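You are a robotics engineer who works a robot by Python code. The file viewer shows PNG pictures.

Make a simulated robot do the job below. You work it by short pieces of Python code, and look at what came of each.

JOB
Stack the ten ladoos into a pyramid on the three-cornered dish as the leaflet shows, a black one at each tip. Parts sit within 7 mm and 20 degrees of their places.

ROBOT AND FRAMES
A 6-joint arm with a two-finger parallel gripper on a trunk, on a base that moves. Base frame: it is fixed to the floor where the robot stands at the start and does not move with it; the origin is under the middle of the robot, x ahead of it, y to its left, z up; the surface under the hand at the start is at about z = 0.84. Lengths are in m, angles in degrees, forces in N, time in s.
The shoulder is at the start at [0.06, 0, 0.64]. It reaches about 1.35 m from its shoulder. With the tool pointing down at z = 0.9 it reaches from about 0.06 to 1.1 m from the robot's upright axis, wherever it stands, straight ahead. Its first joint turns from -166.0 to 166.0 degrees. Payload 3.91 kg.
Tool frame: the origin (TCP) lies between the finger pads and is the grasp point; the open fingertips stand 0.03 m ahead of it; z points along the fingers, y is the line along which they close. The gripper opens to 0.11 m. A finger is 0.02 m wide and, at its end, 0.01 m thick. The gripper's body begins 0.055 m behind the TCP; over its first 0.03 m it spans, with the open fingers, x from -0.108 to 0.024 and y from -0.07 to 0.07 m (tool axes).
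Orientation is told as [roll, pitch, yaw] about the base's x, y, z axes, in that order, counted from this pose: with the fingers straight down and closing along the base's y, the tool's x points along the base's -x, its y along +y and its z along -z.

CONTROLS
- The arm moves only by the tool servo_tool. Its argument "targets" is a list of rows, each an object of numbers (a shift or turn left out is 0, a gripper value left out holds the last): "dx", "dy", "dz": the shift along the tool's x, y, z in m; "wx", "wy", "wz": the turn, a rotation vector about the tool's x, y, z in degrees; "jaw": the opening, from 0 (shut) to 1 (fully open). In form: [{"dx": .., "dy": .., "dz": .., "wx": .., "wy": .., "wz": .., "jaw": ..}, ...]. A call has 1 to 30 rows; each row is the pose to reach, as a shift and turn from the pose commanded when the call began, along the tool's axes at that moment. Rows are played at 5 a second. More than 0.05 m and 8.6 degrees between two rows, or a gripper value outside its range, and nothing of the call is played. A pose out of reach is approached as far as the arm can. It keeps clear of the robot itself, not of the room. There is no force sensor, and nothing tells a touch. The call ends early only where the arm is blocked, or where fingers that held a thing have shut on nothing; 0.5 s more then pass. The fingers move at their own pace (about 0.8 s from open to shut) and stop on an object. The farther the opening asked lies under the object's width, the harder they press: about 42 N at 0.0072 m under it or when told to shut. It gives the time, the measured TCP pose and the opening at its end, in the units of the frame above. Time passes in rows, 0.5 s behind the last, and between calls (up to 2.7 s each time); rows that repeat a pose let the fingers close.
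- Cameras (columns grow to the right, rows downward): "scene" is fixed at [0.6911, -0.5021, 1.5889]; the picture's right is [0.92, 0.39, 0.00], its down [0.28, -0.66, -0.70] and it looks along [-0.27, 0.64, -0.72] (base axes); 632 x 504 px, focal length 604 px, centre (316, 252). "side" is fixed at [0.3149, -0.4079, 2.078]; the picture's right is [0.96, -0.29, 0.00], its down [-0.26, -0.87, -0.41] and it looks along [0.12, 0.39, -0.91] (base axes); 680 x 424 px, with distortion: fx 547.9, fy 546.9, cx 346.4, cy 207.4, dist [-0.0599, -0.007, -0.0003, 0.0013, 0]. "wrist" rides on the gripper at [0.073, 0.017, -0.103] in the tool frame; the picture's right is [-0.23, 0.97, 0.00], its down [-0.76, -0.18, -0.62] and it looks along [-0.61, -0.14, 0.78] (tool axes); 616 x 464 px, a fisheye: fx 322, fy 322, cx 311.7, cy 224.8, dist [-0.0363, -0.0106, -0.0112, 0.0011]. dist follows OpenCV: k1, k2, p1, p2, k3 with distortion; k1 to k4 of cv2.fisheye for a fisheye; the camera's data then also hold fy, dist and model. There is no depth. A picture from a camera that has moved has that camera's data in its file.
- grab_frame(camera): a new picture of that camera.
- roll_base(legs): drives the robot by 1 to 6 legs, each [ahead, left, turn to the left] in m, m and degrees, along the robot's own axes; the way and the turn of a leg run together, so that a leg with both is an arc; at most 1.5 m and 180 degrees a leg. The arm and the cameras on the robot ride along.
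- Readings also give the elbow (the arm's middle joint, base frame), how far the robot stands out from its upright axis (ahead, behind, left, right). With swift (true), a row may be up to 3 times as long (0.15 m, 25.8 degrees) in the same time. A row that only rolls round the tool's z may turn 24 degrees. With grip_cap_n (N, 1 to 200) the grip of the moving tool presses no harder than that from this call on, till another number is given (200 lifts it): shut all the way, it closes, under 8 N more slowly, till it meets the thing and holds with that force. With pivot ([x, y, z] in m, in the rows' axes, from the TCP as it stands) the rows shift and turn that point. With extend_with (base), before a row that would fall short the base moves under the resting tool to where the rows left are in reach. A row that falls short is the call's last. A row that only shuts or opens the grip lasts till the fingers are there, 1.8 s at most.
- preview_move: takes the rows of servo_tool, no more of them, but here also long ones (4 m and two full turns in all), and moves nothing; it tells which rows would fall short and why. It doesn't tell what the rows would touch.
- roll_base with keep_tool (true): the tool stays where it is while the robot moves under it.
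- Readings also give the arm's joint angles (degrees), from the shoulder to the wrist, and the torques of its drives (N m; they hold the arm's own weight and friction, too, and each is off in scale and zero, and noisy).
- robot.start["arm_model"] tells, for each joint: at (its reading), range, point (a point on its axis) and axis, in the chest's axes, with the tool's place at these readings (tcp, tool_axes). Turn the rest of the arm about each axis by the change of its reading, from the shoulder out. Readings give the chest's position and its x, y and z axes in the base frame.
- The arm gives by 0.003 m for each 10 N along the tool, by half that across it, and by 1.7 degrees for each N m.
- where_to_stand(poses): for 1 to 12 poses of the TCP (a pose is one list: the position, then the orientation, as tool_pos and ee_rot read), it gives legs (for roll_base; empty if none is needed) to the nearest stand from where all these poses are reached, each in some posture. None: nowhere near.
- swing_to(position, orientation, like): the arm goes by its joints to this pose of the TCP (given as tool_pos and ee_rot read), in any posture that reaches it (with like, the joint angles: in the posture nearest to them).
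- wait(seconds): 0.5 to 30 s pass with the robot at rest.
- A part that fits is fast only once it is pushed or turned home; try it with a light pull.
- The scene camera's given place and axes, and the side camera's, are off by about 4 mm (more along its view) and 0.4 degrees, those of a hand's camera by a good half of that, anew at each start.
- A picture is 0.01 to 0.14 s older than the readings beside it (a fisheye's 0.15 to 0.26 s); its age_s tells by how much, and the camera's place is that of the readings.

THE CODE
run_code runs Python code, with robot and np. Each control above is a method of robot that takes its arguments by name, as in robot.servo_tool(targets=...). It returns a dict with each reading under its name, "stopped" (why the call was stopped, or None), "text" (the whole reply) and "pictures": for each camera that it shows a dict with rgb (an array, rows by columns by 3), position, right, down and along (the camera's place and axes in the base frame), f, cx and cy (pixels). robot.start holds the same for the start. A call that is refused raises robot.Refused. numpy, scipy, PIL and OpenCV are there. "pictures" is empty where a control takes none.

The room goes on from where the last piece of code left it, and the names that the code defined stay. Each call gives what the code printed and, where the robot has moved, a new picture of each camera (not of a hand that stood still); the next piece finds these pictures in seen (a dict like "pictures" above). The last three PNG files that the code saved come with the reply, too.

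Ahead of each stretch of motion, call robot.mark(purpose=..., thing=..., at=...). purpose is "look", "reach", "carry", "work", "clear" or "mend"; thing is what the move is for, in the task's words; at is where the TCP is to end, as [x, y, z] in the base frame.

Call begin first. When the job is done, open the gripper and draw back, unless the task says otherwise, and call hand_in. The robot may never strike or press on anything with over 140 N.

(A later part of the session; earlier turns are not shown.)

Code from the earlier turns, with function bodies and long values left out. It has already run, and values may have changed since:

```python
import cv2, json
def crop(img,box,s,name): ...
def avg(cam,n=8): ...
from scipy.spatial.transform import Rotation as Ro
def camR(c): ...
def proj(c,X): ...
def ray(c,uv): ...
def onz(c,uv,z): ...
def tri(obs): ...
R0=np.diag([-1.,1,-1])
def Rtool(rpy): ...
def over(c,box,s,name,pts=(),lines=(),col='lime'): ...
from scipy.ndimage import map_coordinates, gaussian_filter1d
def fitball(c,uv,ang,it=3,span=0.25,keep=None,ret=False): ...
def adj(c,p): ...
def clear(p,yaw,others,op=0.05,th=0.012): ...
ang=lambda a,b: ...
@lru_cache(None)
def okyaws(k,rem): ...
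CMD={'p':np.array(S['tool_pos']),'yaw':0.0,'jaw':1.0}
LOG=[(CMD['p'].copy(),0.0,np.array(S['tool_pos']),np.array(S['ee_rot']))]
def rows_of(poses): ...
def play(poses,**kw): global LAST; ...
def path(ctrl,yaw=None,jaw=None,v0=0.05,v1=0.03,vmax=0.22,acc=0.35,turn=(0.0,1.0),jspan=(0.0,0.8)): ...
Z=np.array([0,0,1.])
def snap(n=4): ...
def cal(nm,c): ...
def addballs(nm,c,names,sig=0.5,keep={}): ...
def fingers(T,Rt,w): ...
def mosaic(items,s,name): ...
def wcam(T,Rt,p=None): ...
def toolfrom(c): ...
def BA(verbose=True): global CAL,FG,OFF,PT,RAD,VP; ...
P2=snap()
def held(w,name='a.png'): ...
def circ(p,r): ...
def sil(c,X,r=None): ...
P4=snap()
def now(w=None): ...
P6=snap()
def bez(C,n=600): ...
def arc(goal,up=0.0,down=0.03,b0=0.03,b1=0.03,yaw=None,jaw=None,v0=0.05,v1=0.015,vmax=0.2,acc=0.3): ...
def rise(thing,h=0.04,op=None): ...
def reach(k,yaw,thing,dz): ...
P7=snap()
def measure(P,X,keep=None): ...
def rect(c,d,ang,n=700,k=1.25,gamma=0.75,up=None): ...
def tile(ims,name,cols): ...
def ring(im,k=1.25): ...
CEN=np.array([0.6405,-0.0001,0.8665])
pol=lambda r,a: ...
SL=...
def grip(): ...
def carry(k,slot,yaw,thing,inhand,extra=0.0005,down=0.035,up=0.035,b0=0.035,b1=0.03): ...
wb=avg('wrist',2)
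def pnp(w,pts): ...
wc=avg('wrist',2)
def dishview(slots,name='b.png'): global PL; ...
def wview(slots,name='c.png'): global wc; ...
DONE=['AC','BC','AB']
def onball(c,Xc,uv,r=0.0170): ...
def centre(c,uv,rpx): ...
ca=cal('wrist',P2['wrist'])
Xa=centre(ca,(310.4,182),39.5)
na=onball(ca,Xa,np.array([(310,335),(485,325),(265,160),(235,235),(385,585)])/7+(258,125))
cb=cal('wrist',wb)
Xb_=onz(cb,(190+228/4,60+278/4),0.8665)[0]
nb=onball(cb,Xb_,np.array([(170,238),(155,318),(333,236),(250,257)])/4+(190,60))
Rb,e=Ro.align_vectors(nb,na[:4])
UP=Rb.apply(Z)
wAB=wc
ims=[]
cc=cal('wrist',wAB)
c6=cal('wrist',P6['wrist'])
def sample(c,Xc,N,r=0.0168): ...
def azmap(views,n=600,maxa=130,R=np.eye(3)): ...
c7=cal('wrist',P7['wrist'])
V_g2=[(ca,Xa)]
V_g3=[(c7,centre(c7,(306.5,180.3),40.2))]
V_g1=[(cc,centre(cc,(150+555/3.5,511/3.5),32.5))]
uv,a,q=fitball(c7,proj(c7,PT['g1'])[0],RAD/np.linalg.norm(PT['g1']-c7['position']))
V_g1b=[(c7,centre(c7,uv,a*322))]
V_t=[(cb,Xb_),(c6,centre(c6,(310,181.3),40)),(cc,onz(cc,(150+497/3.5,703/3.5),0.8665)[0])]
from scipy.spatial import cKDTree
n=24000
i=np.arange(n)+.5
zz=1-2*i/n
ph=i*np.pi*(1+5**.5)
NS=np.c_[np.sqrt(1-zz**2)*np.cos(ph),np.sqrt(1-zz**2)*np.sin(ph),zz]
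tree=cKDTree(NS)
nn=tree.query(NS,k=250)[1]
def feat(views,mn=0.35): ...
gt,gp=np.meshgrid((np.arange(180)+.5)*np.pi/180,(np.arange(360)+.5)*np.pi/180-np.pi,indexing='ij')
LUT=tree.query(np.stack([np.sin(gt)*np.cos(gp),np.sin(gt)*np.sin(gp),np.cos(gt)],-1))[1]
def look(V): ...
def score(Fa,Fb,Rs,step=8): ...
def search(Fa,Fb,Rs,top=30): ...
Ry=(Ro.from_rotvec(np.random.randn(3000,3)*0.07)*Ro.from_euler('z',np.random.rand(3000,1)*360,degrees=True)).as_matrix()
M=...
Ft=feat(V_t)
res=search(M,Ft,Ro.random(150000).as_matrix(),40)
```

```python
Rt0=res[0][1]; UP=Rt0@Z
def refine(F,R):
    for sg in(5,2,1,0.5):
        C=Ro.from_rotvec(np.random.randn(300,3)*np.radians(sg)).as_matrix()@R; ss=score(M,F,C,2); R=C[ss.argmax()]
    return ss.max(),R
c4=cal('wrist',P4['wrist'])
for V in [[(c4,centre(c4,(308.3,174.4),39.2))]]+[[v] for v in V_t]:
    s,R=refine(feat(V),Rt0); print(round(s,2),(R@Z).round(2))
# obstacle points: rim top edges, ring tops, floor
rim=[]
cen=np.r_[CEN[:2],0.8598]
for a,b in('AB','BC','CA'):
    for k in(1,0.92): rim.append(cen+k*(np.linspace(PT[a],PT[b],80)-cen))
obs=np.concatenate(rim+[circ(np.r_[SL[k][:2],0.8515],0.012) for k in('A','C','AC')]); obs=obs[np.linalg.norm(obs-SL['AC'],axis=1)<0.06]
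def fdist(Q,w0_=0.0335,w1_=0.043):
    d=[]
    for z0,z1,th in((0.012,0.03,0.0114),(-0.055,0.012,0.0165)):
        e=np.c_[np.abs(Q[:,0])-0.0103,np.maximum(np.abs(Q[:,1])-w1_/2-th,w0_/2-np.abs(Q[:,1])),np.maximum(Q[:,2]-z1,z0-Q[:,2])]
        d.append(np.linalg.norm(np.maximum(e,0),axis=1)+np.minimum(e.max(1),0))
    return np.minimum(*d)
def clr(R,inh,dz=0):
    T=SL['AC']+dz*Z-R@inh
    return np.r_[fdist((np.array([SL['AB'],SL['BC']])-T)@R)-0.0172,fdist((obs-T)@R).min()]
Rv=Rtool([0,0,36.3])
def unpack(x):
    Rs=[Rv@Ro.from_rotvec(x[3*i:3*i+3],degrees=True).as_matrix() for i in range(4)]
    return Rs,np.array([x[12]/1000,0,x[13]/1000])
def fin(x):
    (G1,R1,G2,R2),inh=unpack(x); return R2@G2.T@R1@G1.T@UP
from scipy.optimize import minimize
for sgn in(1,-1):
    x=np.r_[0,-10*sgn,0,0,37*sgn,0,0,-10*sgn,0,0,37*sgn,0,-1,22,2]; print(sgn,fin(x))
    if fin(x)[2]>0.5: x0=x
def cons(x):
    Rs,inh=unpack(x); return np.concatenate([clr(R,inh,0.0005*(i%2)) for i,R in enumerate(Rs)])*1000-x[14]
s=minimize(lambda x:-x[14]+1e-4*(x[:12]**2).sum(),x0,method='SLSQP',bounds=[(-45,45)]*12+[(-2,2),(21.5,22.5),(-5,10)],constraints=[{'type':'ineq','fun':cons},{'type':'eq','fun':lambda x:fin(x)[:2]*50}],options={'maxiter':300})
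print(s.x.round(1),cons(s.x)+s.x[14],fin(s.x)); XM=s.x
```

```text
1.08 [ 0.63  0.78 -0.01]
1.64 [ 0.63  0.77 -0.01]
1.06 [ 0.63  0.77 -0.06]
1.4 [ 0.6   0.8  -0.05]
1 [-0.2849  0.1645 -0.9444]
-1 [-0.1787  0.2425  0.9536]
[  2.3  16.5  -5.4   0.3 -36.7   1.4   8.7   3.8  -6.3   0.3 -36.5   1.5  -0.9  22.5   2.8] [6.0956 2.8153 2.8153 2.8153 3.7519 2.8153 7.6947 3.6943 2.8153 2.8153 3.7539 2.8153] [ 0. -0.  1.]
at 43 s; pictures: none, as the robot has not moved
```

```python
from scipy.spatial.transform import Slerp
def RR(y): return Rtool([0,0,y]) if np.ndim(y)==0 else y
def rows_of(poses):
    Rc=RR(CMD['yaw']); out=[]
    for p,y,j in poses:
        d=Rc.T@(np.array(p)-CMD['p']); w=Ro.from_matrix(Rc.T@RR(y)).as_rotvec(degrees=True)
        out.append(dict(dx=float(d[0]),dy=float(d[1]),dz=float(d[2]),wx=float(w[0]),wy=float(w[1]),wz=float(w[2]),jaw=float(j)))
    return out
def play(poses,**kw):
    global LAST
    r=robot.servo_tool(targets=rows_of(poses),**kw); LAST=r
    CMD.update(p=np.array(poses[-1][0],float),yaw=poses[-1][1],jaw=poses[-1][2])
    LOG.append((CMD['p'].copy(),CMD['yaw'],np.array(r['tool_pos']),np.array(r['ee_rot'])))
    print('t',r['clock'],'n',len(poses),'cmd',CMD['p'],Ro.from_matrix(RR(CMD['yaw'])@R0).as_euler('xyz',degrees=True).round(1),'err mm',((r['tool_pos']-CMD['p'])*1000).round(1),r['ee_rot'],'w',r['width'],'stopped',r['stopped'])
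    if r['stopped']: raise RuntimeError(r['text'])
    return r
def arc(goal,up=0.0,down=0.03,b0=0.03,b1=0.03,yaw=None,jaw=None,v0=0.05,v1=0.015,vmax=0.2,acc=0.3):
    Ra=RR(CMD['yaw']); yaw=CMD['yaw'] if yaw is None else yaw; Rb=RR(yaw); jaw=CMD['jaw'] if jaw is None else jaw
    za,zb=-Ra[:,2],-Rb[:,2]; p=CMD['p']; a=p+up*za; b=goal+down*zb
    Q=bez([a,a+b0*za,b+b1*zb,b])
    if up>0: Q=np.r_[bez([p,a],80)[:-1],Q]
    if down>0: Q=np.r_[Q,bez([b,goal],100)[1:]]
    s=np.r_[0,np.cumsum(np.linalg.norm(np.diff(Q,axis=0),axis=1))]; L=s[-1]
    rv=Ro.from_matrix(Ra.T@Rb).as_rotvec(); A=np.degrees(np.linalg.norm(rv))
    x=np.clip((s-up)/(L-down-up),0,1); k=0.5*x+0.5*x*x*(3-2*x)
    ds=np.diff(s); v=np.minimum(vmax,40*ds/np.maximum(np.abs(np.diff(k*A)),1e-9)); v[0]=min(v[0],v0); v[-1]=min(v[-1],v1)
    for i in range(1,len(v)): v[i]=min(v[i],np.sqrt(v[i-1]**2+2*acc*ds[i]))
    for i in range(len(v)-2,-1,-1): v[i]=min(v[i],np.sqrt(v[i+1]**2+2*(acc*0.3 if L-s[i]<0.03 else acc)*ds[i]))
    T=np.r_[0,np.cumsum(ds/v)]; n=int(np.ceil(T[-1]/0.2)); ts=np.linspace(0,T[-1],n+1)[1:]
    out=[(np.array([np.interp(t,T,Q[:,j]) for j in range(3)]),Ra@Ro.from_rotvec(rv*np.interp(t,T,k)).as_matrix(),jaw if np.interp(t,T,x)>0.15 else CMD['jaw']) for t in ts]
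    out[-1]=(out[-1][0],yaw,jaw); return out
(G1,R1,G2,R2),INH=unpack(XM)
BALL=SL['AC']+np.array([0.0002,0,0])
g=BALL-G1@INH-np.array([-0.0002,0.0003,0.0002])
ps=arc(g,up=0.035,down=0.04,b0=0.03,b1=0.025,yaw=G1,jaw=0.045/0.11,v1=0.012)
# clearance of the fingers to the neighbours on the way in
print([round(1000*(fdist((np.array([SL['AB'],SL['BC']])-p)@RR(y),0.045,0.045).min()-0.0172),1) for p,y,j in ps[-9:]])
print(robot.preview_move(targets=rows_of(ps+[(BALL-R1@INH,R1,0.4)]))['text'])
robot.mark(purpose='mend',thing='dropped golden ladoo, lying on its side',at=g.tolist())
play(ps); wm=avg('wrist',2); held(wm,'a.png'); print(now(wm)[0]-CMD['p'])
```

```text
[np.float64(70.3), np.float64(58.2), np.float64(45.8), np.float64(29.9), np.float64(11.8), np.float64(3.6), np.float64(2.7), np.float64(2.7), np.float64(2.7)]
every row is in reach
t 48.1 n 22 cmd [ 0.6272 -0.0091  0.8881] [-1.6 16.6 41.5] err mm [ 1.   0.1 -0.1] [-1.7, 16.5, 41.4] w 0.0465 stopped None
held: uv [311.9 177.3] in tool [0.0008 0.0013 0.0236] fit 0.013  if x=0: [0.     0.0011 0.0249]
[ 0.0002  0.0007 -0.0003]
at 48 s; pictures: scene, wrist, side, a.png
```

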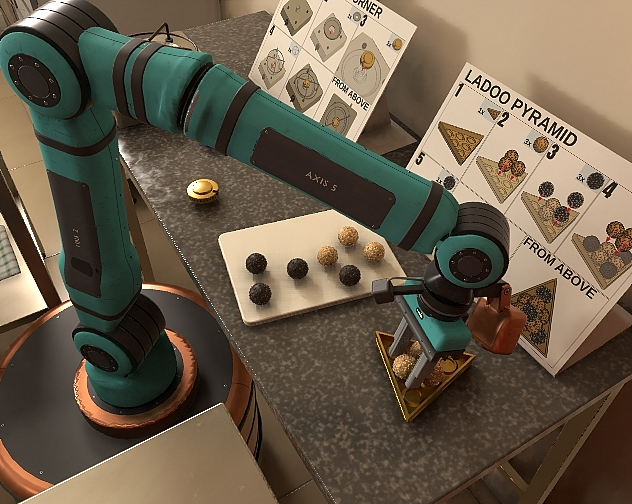

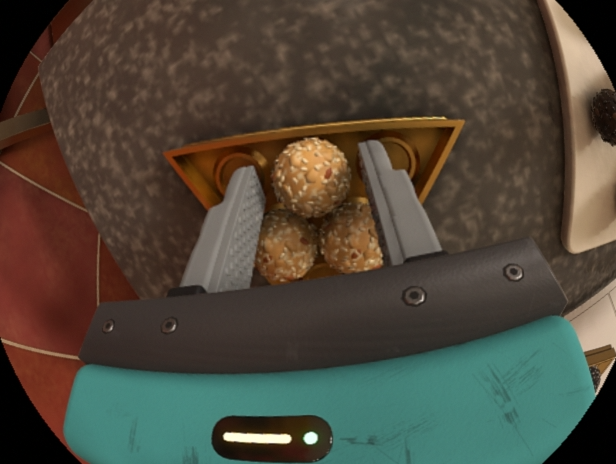

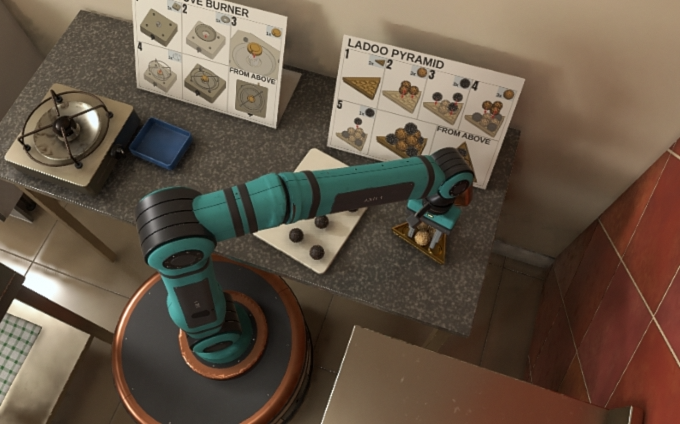

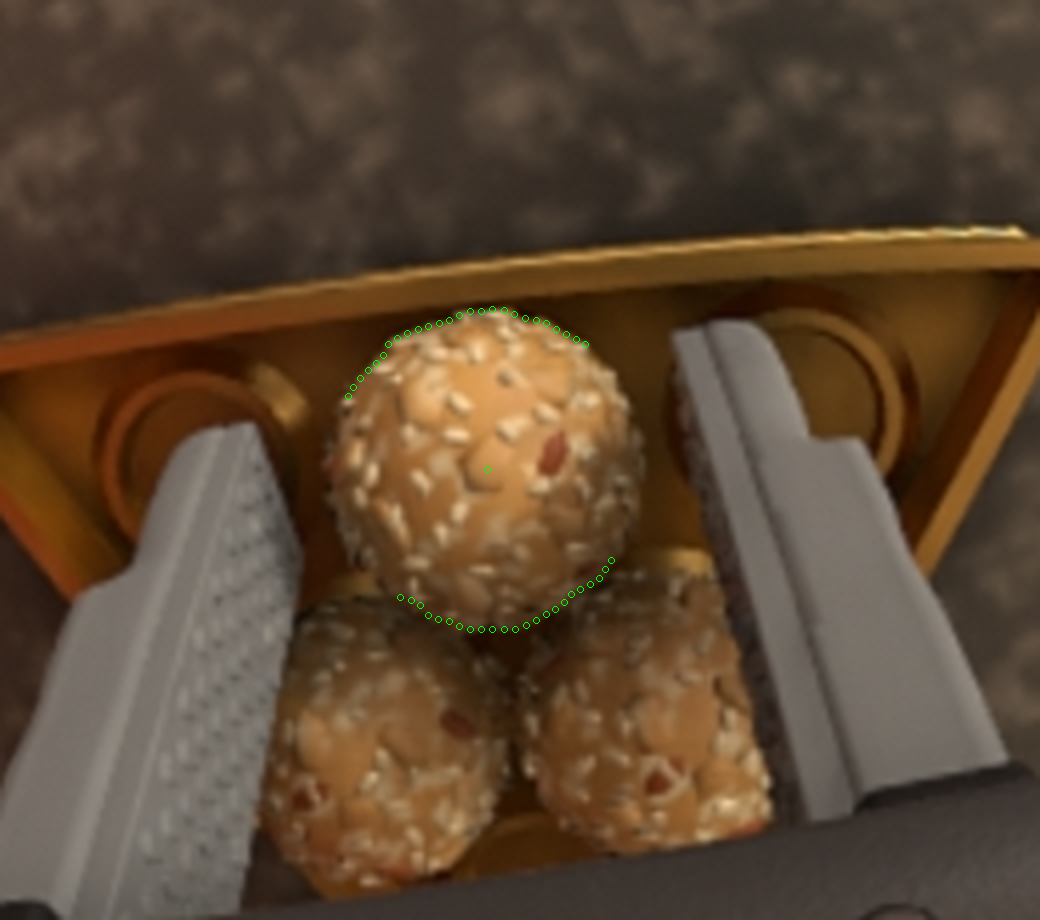

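```python
def turn(Rb,inh,goal,hump,jaw):
    Ra=RR(CMD['yaw']); c0=CMD['p']+Ra@inh; rv=Ro.from_matrix(Ra.T@Rb).as_rotvec(); A=np.degrees(np.linalg.norm(rv)); n=int(np.ceil(A/5.0))
    ps=[]
    for i in range(1,n+1):
        x=i/n; k=0.3*x+0.7*x*x*(3-2*x); R=Ra@Ro.from_rotvec(rv*k).as_matrix()
        ps.append((c0+(goal-c0)*k+hump*Z*min(1,2.2*np.sin(np.pi*x))-R@inh,R,jaw))
    return ps
Xb=grip()
inh=np.array([np.clip(Xb[0],-0.001,0.0005),0,0.023])
ps=turn(R1,inh,BALL+0.0007*Z,0.004,0.0)
robot.mark(purpose='mend',thing='dropped golden ladoo, lying on its side',at=ps[-1][0].tolist())
play(ps); wm2=avg('wrist',2); held(wm2,'b.png'); print(now(wm2)[0]-CMD['p'])
```

```text
t 49.2 n 1 cmd [ 0.6272 -0.0091  0.8881] [-1.6 16.6 41.5] err mm [ 1.2 -0.4 -0.6] [-1.4, 16.5, 41.5] w 0.0343 stopped None
held: uv [310.5 180.2] in tool [0.0002 0.0005 0.0223] fit 0.014  if x=0: [0.     0.0005 0.0226]
t 51.7 n 11 cmd [ 0.6121 -0.0207  0.8858] [  0.2 -36.7  34.7] err mm [0.8 0.  0.5] [0.1, -36.6, 34.9] w 0.0343 stopped None
held: uv [305.8 178.1] in tool [ 0.002  -0.0011  0.0218] fit 0.028  if x=0: [ 0.     -0.0017  0.0253]
[0.0011 0.0005 0.0008]
at 52 s; pictures: scene, wrist, side, a.png, b.png
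```

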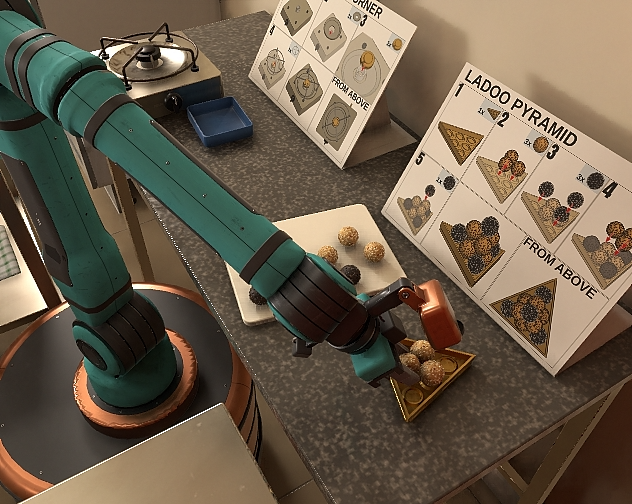

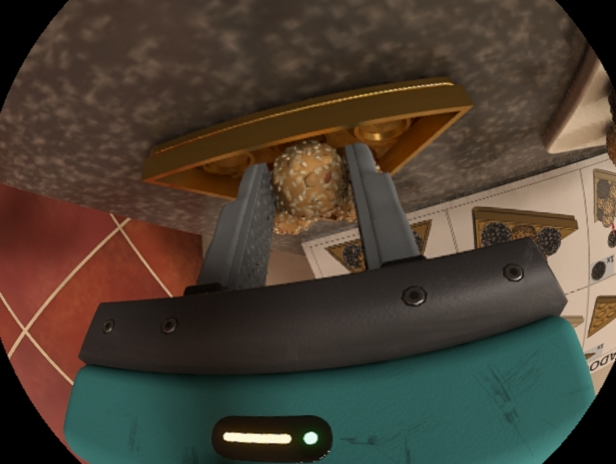

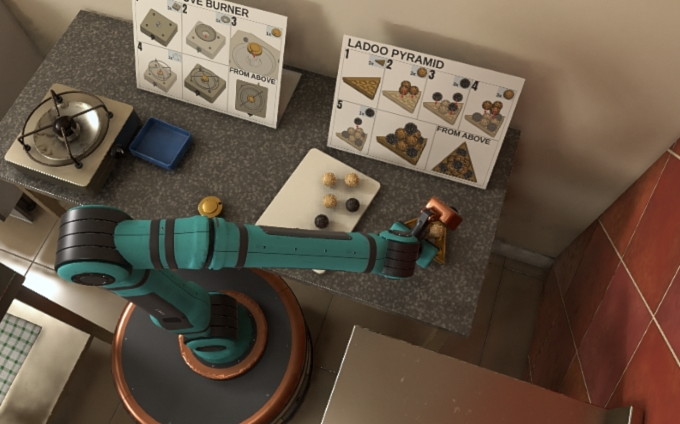

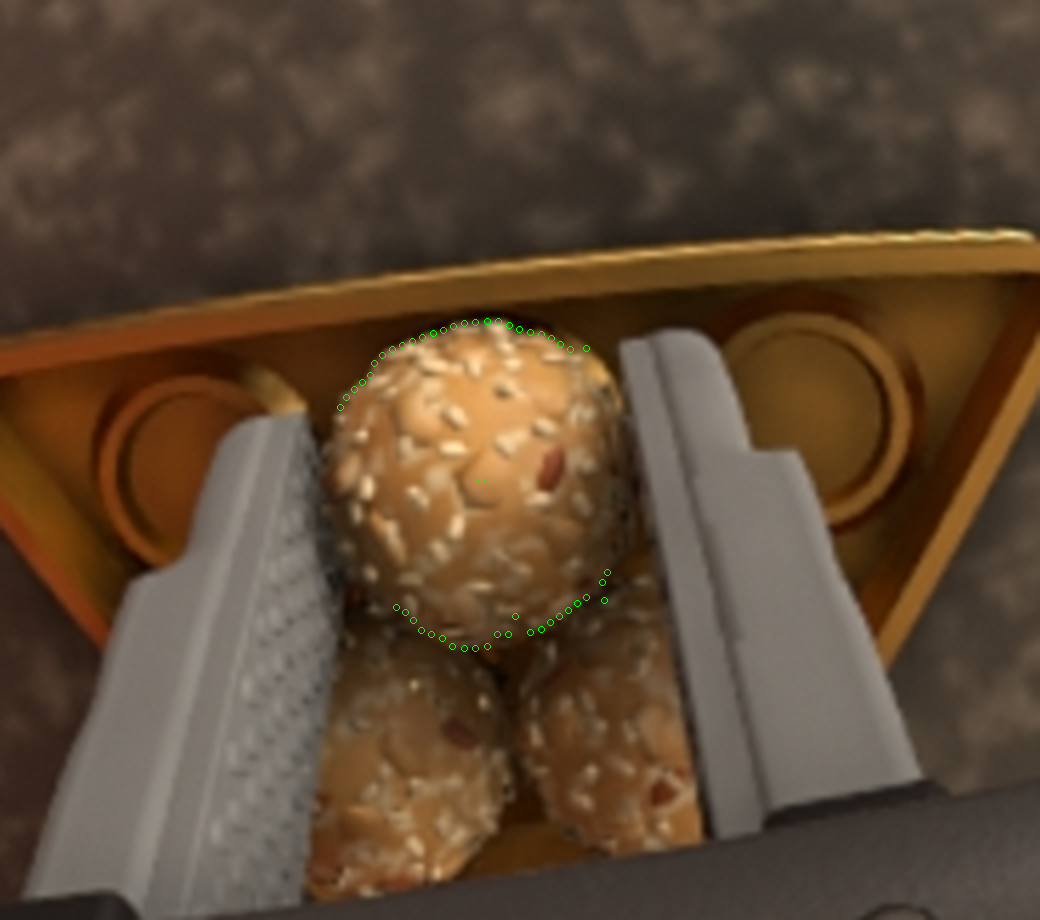

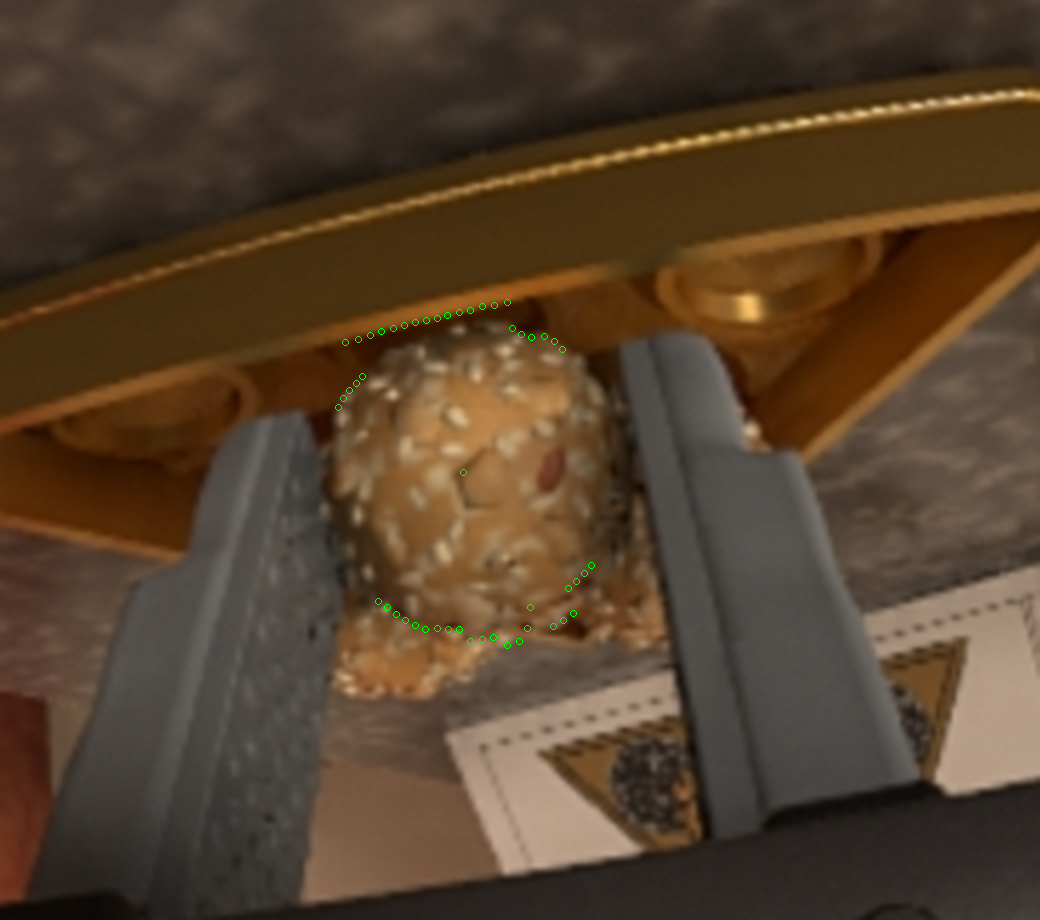

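```python
# add the tumbled views to the texture model
s_,Rt1=refine(Ft,Rt0); j=look(NS@Rt1.T); W=M[1]+Ft[1][j]; M=((M[0]*M[1]+Ft[0][j]*Ft[1][j])/np.maximum(W,1e-12),W)
p=CMD['p']+np.array([-0.0006,-0.0003,-0.0008])
play([(p,CMD['yaw'],0.043/0.11),(p,CMD['yaw'],0.043/0.11)])
wm3=avg('wrist',3); held(wm3,'a.png')
Rexp=R1@G1.T@Rt1; print('expected up',Rexp@Z)
def orient(w,uv,rpx,Rg,mn=0.45):
    c=cal('wrist',w); F=feat([(c,centre(c,uv,rpx))],mn)
    res=search(M,F,Ro.from_rotvec(np.random.randn(20000,3)*0.35).as_matrix()@Rg,6); s,R=refine(F,res[0][1])
    print('score',round(s,2),'up',(R@Z).round(2),'tilt',np.degrees(np.arccos(R[2,2])).round(1)); return R
Rn=orient(wm3,(309.5,180),39.5,Rexp)
```

```text
t 52.5 n 2 cmd [ 0.6115 -0.021   0.885 ] [  0.2 -36.7  34.7] err mm [0.7 0.9 0.7] [0.0, -36.6, 34.9] w 0.0433 stopped None
held: uv [312.4 176.4] in tool [-0.001   0.0011  0.0273] fit 0.027  if x=0: [0.     0.0014 0.0256]
expected up [0.3932 0.5324 0.7496]
score 1.64 up [0.13 0.47 0.87] tilt 29.2
at 53 s; pictures: scene, wrist, side, a.png
```

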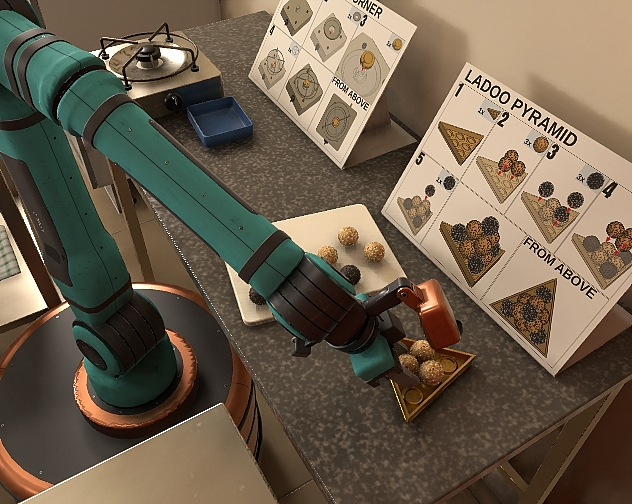

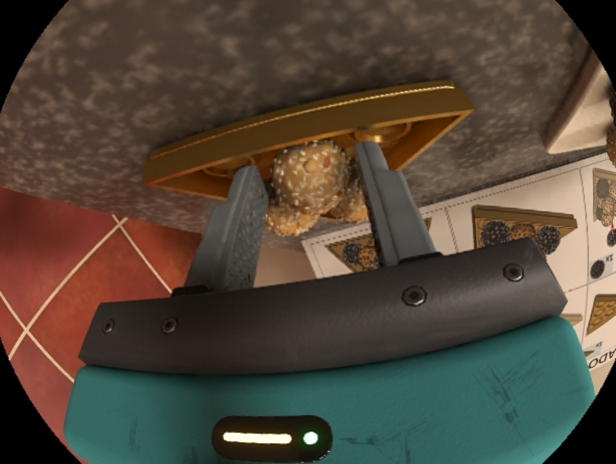

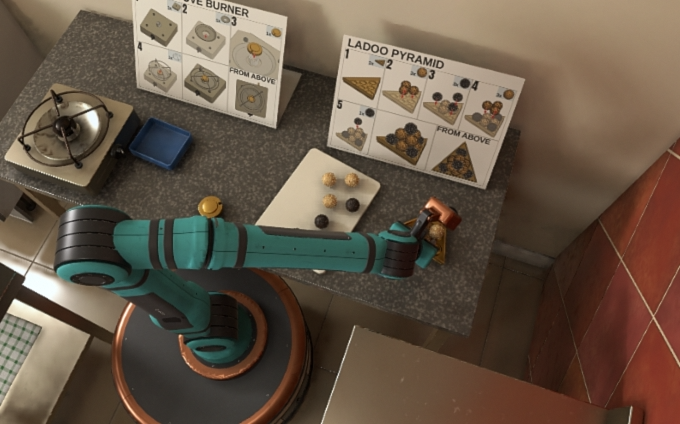

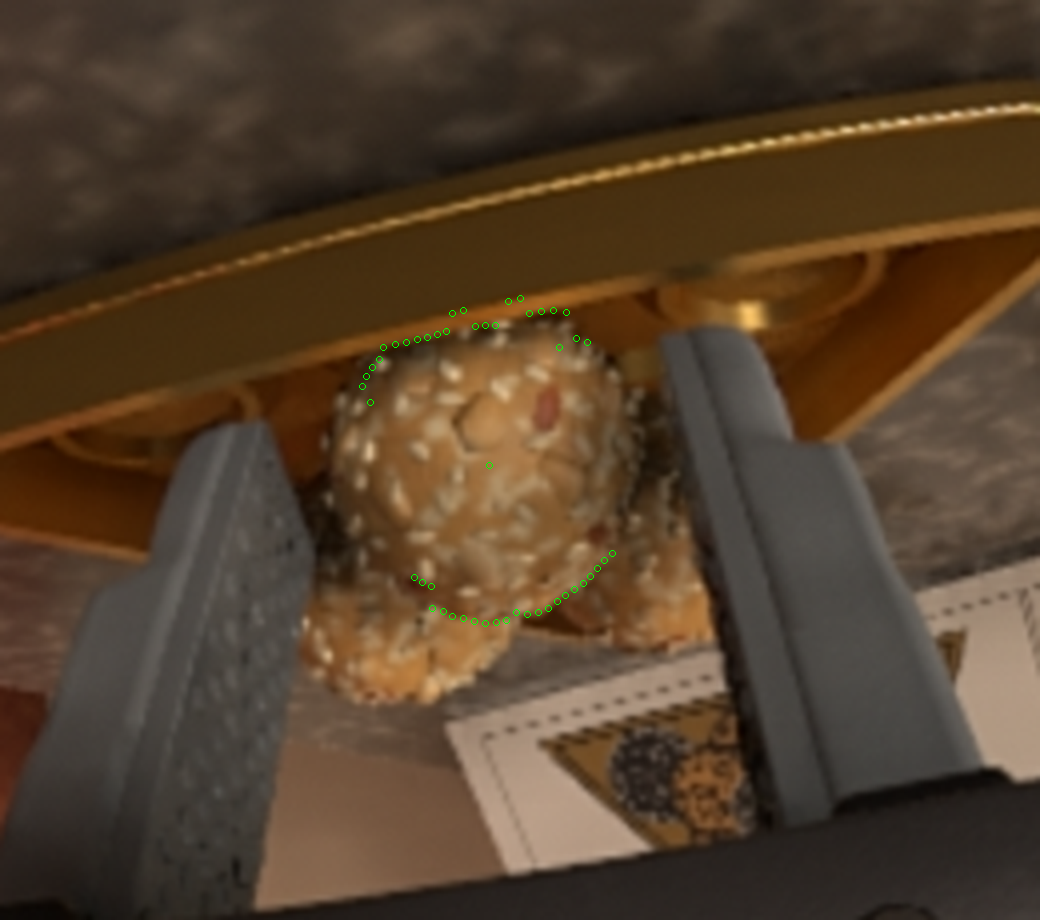

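```python
r=robot.wait(seconds=1.0); LAST=r
wm4=avg('wrist',3); held(wm4,'a.png')
Rn=orient(wm4,(311,177.5),39.5,Rn)
```

```text
held: uv [307.  176.4] in tool [ 0.0007 -0.0009  0.0254] fit 0.02  if x=0: [ 0.     -0.0011  0.0267]
score 1.61 up [0.15 0.43 0.89] tilt 27.1
at 54 s; pictures: scene, wrist, side, a.png
```

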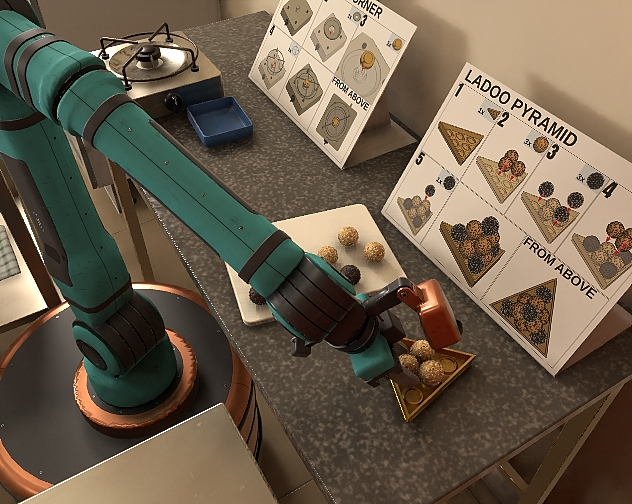

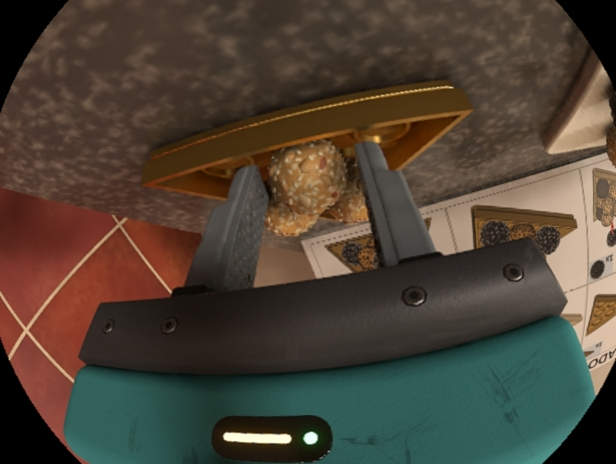

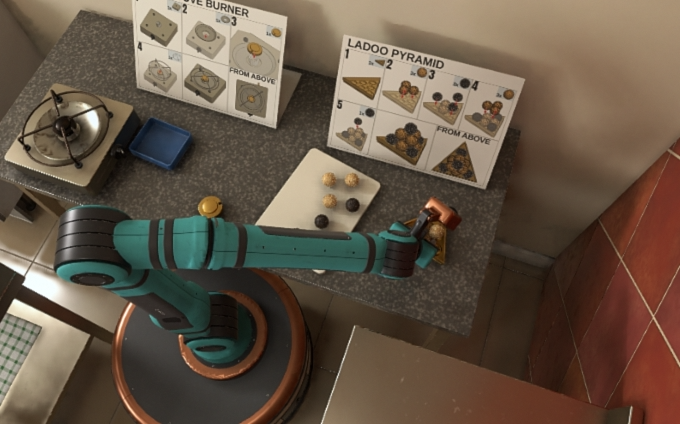

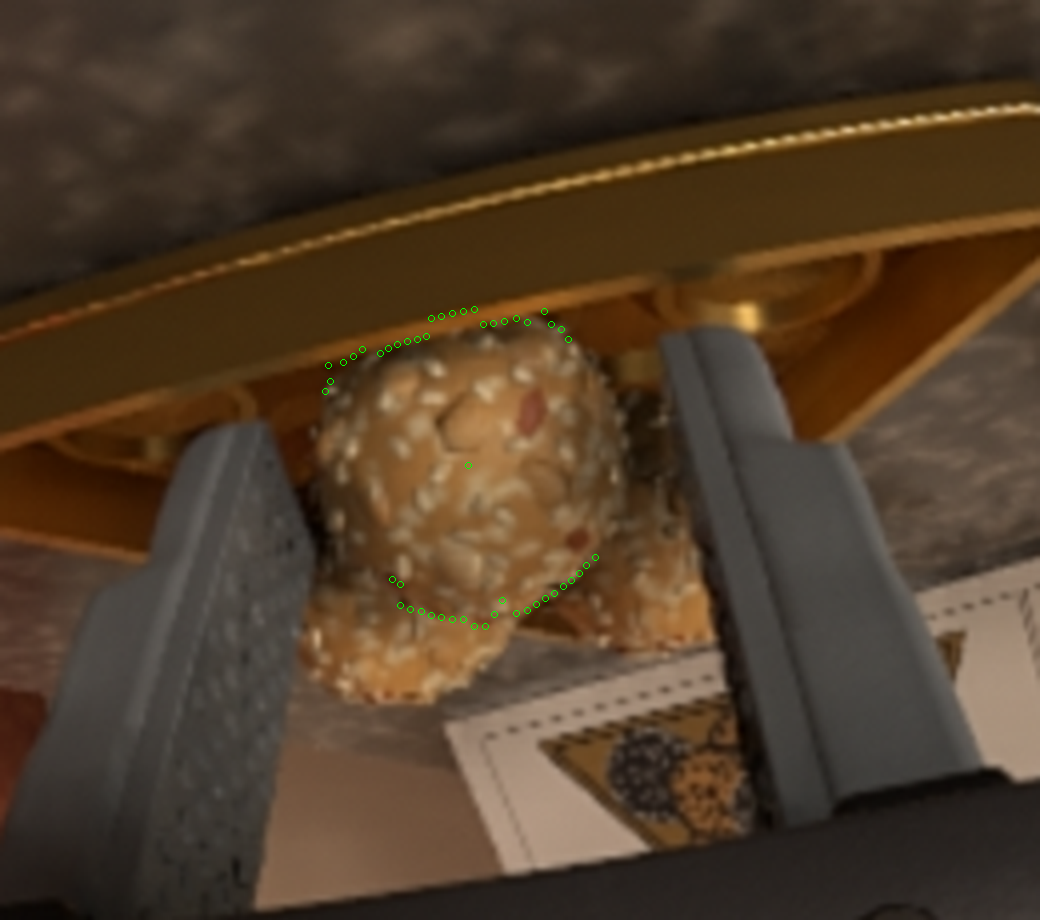

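```python
Rn=orient(wm4,(307.8,177.2),39.3,Rn); UP=Rn@Z
def plan2(UP,G=None):
    def un(x): return [G if (G is not None and i==0) else Rv@Ro.from_rotvec(x[3*i:3*i+3],degrees=True).as_matrix() for i in range(2)]
    cons=lambda x:np.concatenate([clr(R,INH) for R in un(x)[(G is not None):]])*1000-x[6]
    s=minimize(lambda x:-x[6]+1e-3*(x[:6]**2).sum(),np.r_[0,8,0,0,-15,0,2],method='SLSQP',bounds=[(-40,40)]*6+[(-5,10)],constraints=[{'type':'ineq','fun':cons},{'type':'eq','fun':lambda x:(un(x)[1]@un(x)[0].T@UP)[:2]*50}])
    print(s.x.round(1)); return un(s.x)
INH=np.array([0,0,0.0228]); G2,R2=plan2(UP)
ps=turn(G2,INH,SL['AC']+np.array([-0.001,-0.0012,0]),0.001,CMD['jaw'])
robot.mark(purpose='mend',thing='dropped golden ladoo, still tilted',at=ps[-1][0].tolist())
play(ps); wm5=avg('wrist',3); held(wm5,'a.png'); print(now(wm5)[0]-CMD['p'])
```

```text
score 1.82 up [0.2  0.46 0.86] tilt 30.2
[  8.4   8.7  -6.2  -4.4 -18.3   2.    2.6]
t 55.9 n 10 cmd [ 0.6226 -0.0094  0.8888] [-8.   9.1 41.9] err mm [-0.9  0.4  0.6] [-7.9, 8.7, 42.0] w 0.0433 stopped None
held: uv [310.1 184.1] in tool [-0.0017 -0.0001  0.0223] fit 0.013  if x=0: [0.     0.0003 0.0194]
[-0.0003  0.0008 -0.0001]
at 56 s; pictures: scene, wrist, side, a.png
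```

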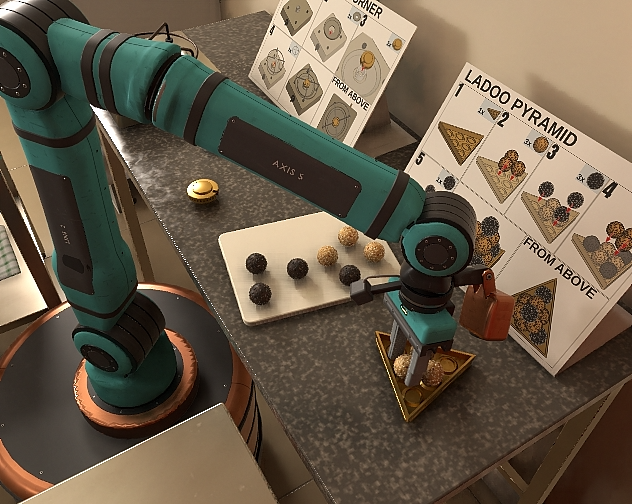

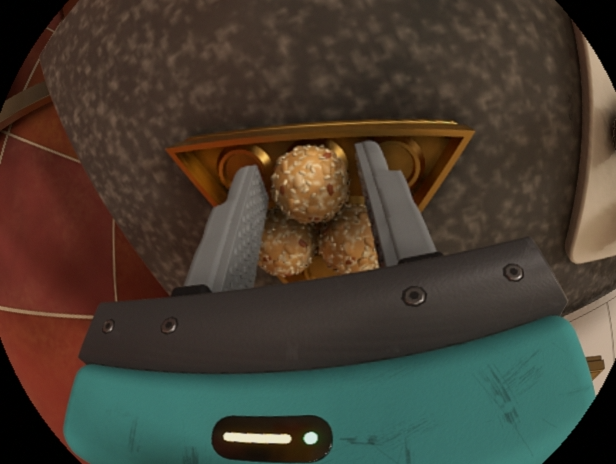

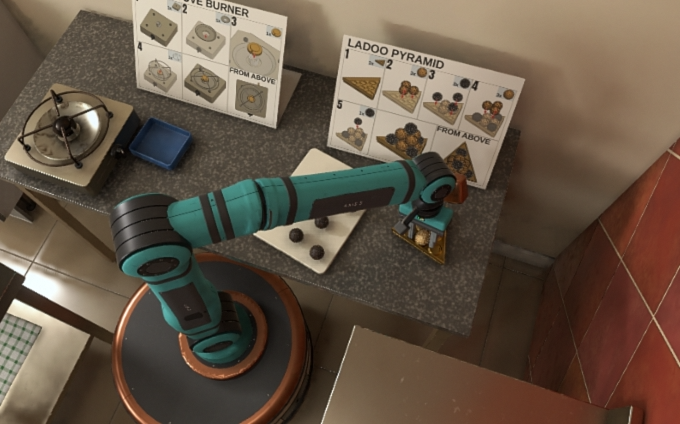

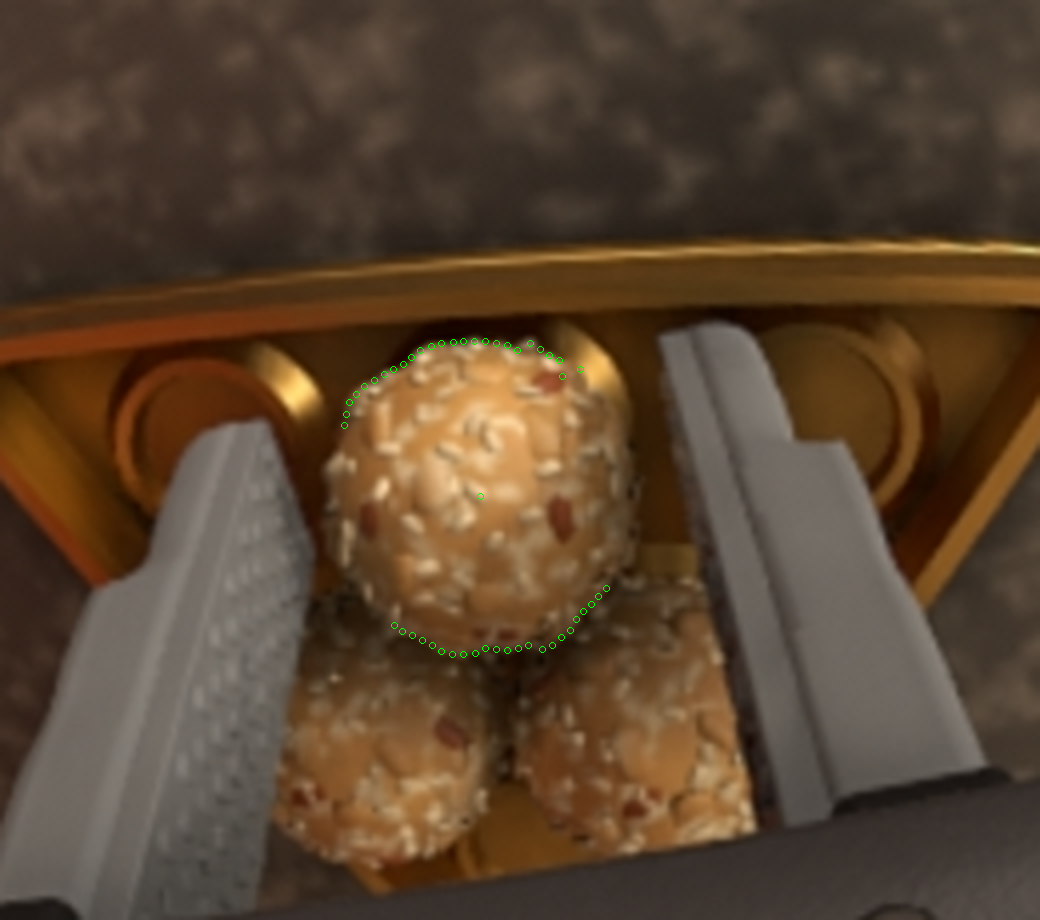

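```python
Xb=grip(); wm6=avg('wrist',3)
Rn=orient(wm6,(310,184),39.6,Rn); UP=Rn@Z
INH=np.array([-0.0013,0,0.0217]); _,R2=plan2(UP,G2)
ps=turn(R2,INH,SL['AC']+np.array([-0.0005,-0.0003,-0.0003]),0.003,0.0)
robot.mark(purpose='mend',thing='dropped golden ladoo, still tilted',at=ps[-1][0].tolist())
play(ps); wm7=avg('wrist',3); held(wm7,'b.png'); print(now(wm7)[0]-CMD['p'])
Rn=orient(wm7,(310,184),39.6,R2@G2.T@Rn)
```

```text
t 57.2 n 1 cmd [ 0.6226 -0.0094  0.8888] [-8.   9.1 41.9] err mm [-1.3  0.2  1.1] [-8.0, 9.0, 42.1] w 0.0337 stopped None
held: uv [310.4 183.9] in tool [-0.0014  0.0001  0.0218] fit 0.009  if x=0: [0.     0.0005 0.0194]
score 1.94 up [0.25 0.48 0.84] tilt 32.5
[  0.   -0.    0.   -3.1 -21.3   1.6   1.5]
t 59.2 n 7 cmd [ 0.6158 -0.0194  0.8859] [  3.6 -21.3  34. ] err mm [-0.5  0.3  0.6] [3.8, -21.3, 33.6] w 0.0334 stopped None
held: uv [312.1 181.8] in tool [0.0029 0.0019 0.0159] fit 0.024  if x=0: [0.     0.0012 0.0209]
[-0.      0.0005  0.0006]
score 1.88 up [-0.  0.  1.] tilt 0.2
at 59 s; pictures: scene, wrist, side, a.png, b.png
```

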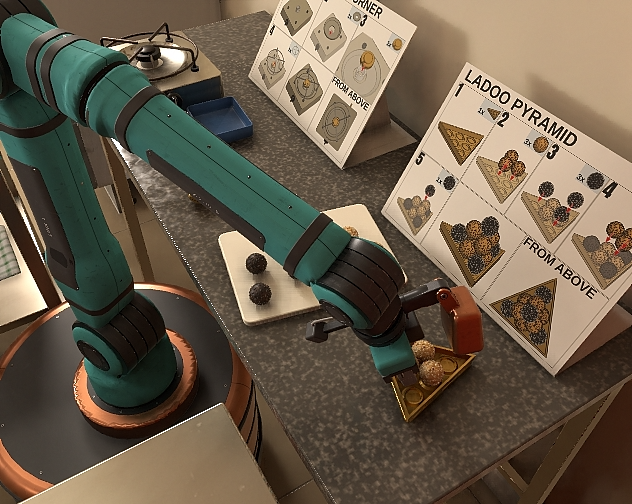

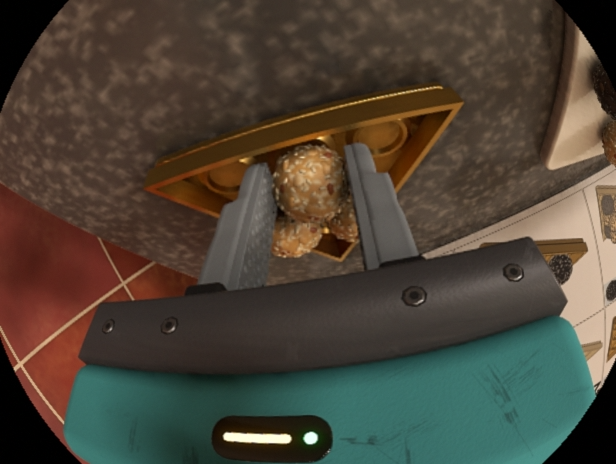

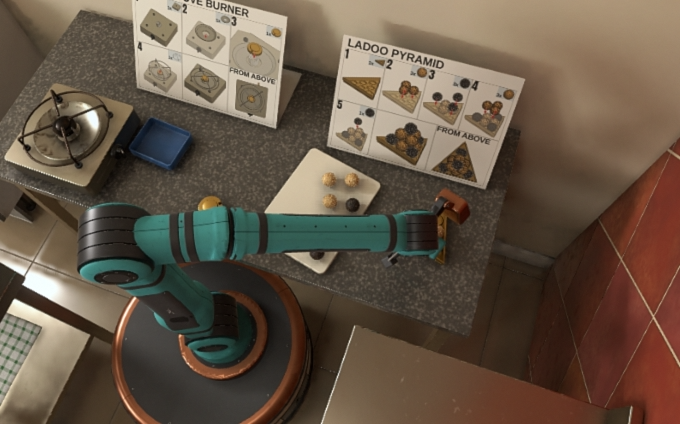

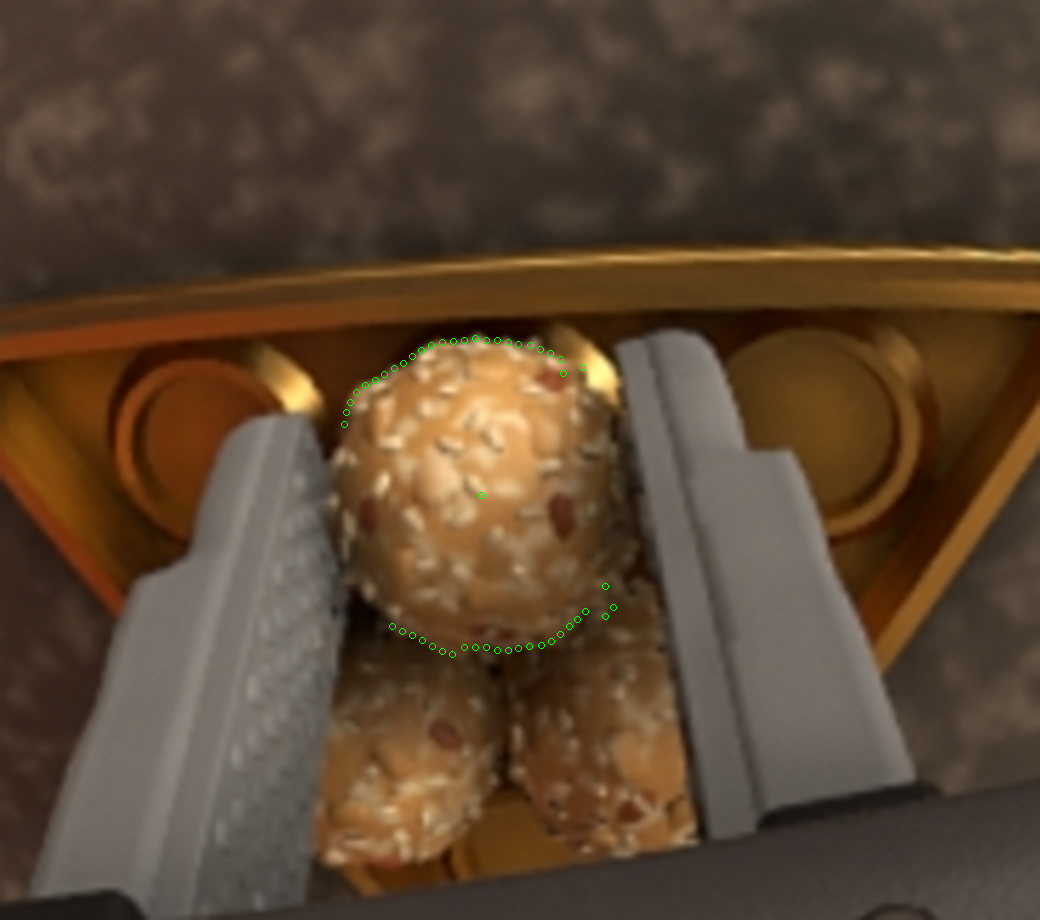

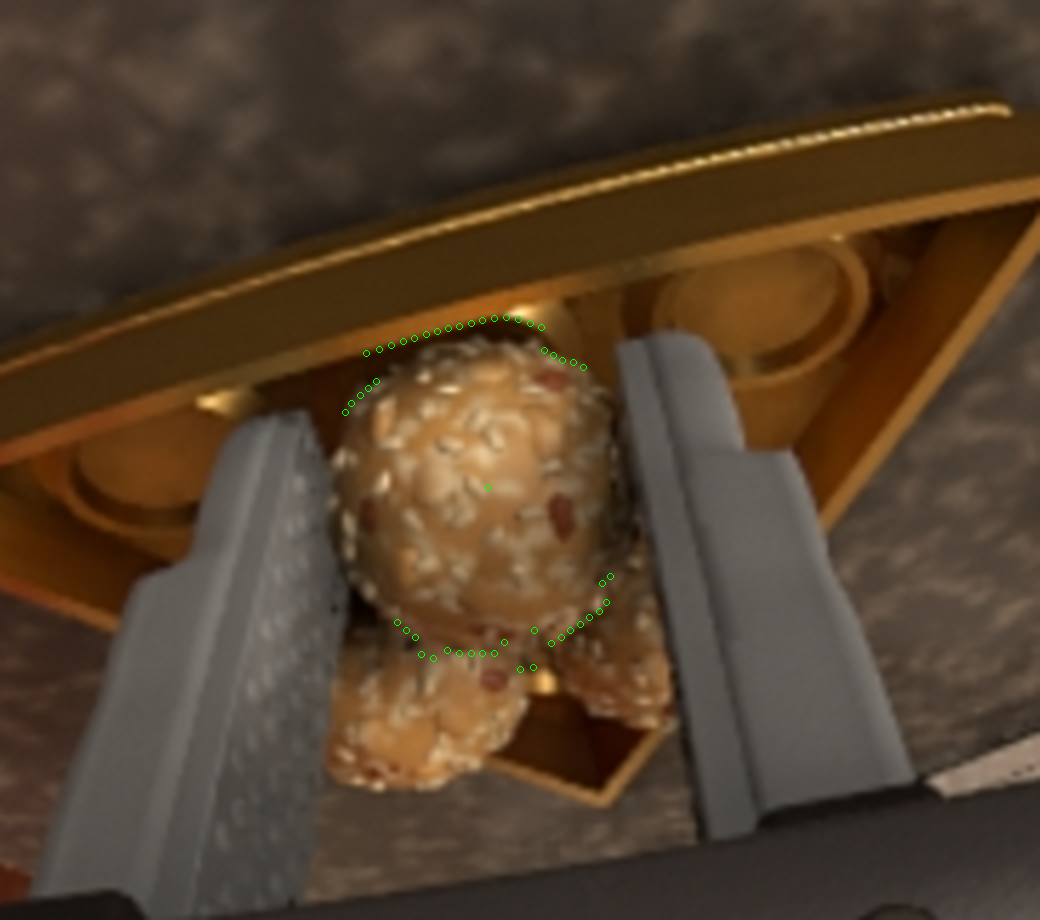

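```python
back=CMD['p']-0.042*R2[:,2]
robot.mark(purpose='clear',thing='first golden ladoo',at=back.tolist())
p=CMD['p']-0.0005*Z; j=0.044/0.11
play([(p,R2,j)]+[(q,R2,j) for q in [p+(back-p)*k for k in(0.12,0.38,0.72,1)]])
wm8=avg('wrist',3); c=wcam(*now(wm8))|{'rgb':wm8['rgb']}
uv,a,q=fitball(c,proj(c,SL['AC'])[0],RAD/np.linalg.norm(SL['AC']-c['position']),span=0.15); print(uv,a*322,proj(c,SL['AC']))
Rn=orient(wm8,uv,a*322,Rn)
over(c,(200,60,420,260),5,'a.png',[c['position']+ray(c,uv)[0]],[sil(c,SL[k]) for k in DONE])
```

```text
t 60.9 n 5 cmd [ 0.6047 -0.0301  0.925 ] [  3.6 -21.3  34. ] err mm [ 0.4 -0.4  0.8] [3.9, -21.3, 33.7] w 0.0438 stopped None
[310.2842 146.0145] 32.45010593888797 [[310.8278 145.2236]]
score 1.84 up [ 0.05 -0.11  0.99] tilt 7.1
at 61 s; pictures: scene, wrist, side, a.png
```

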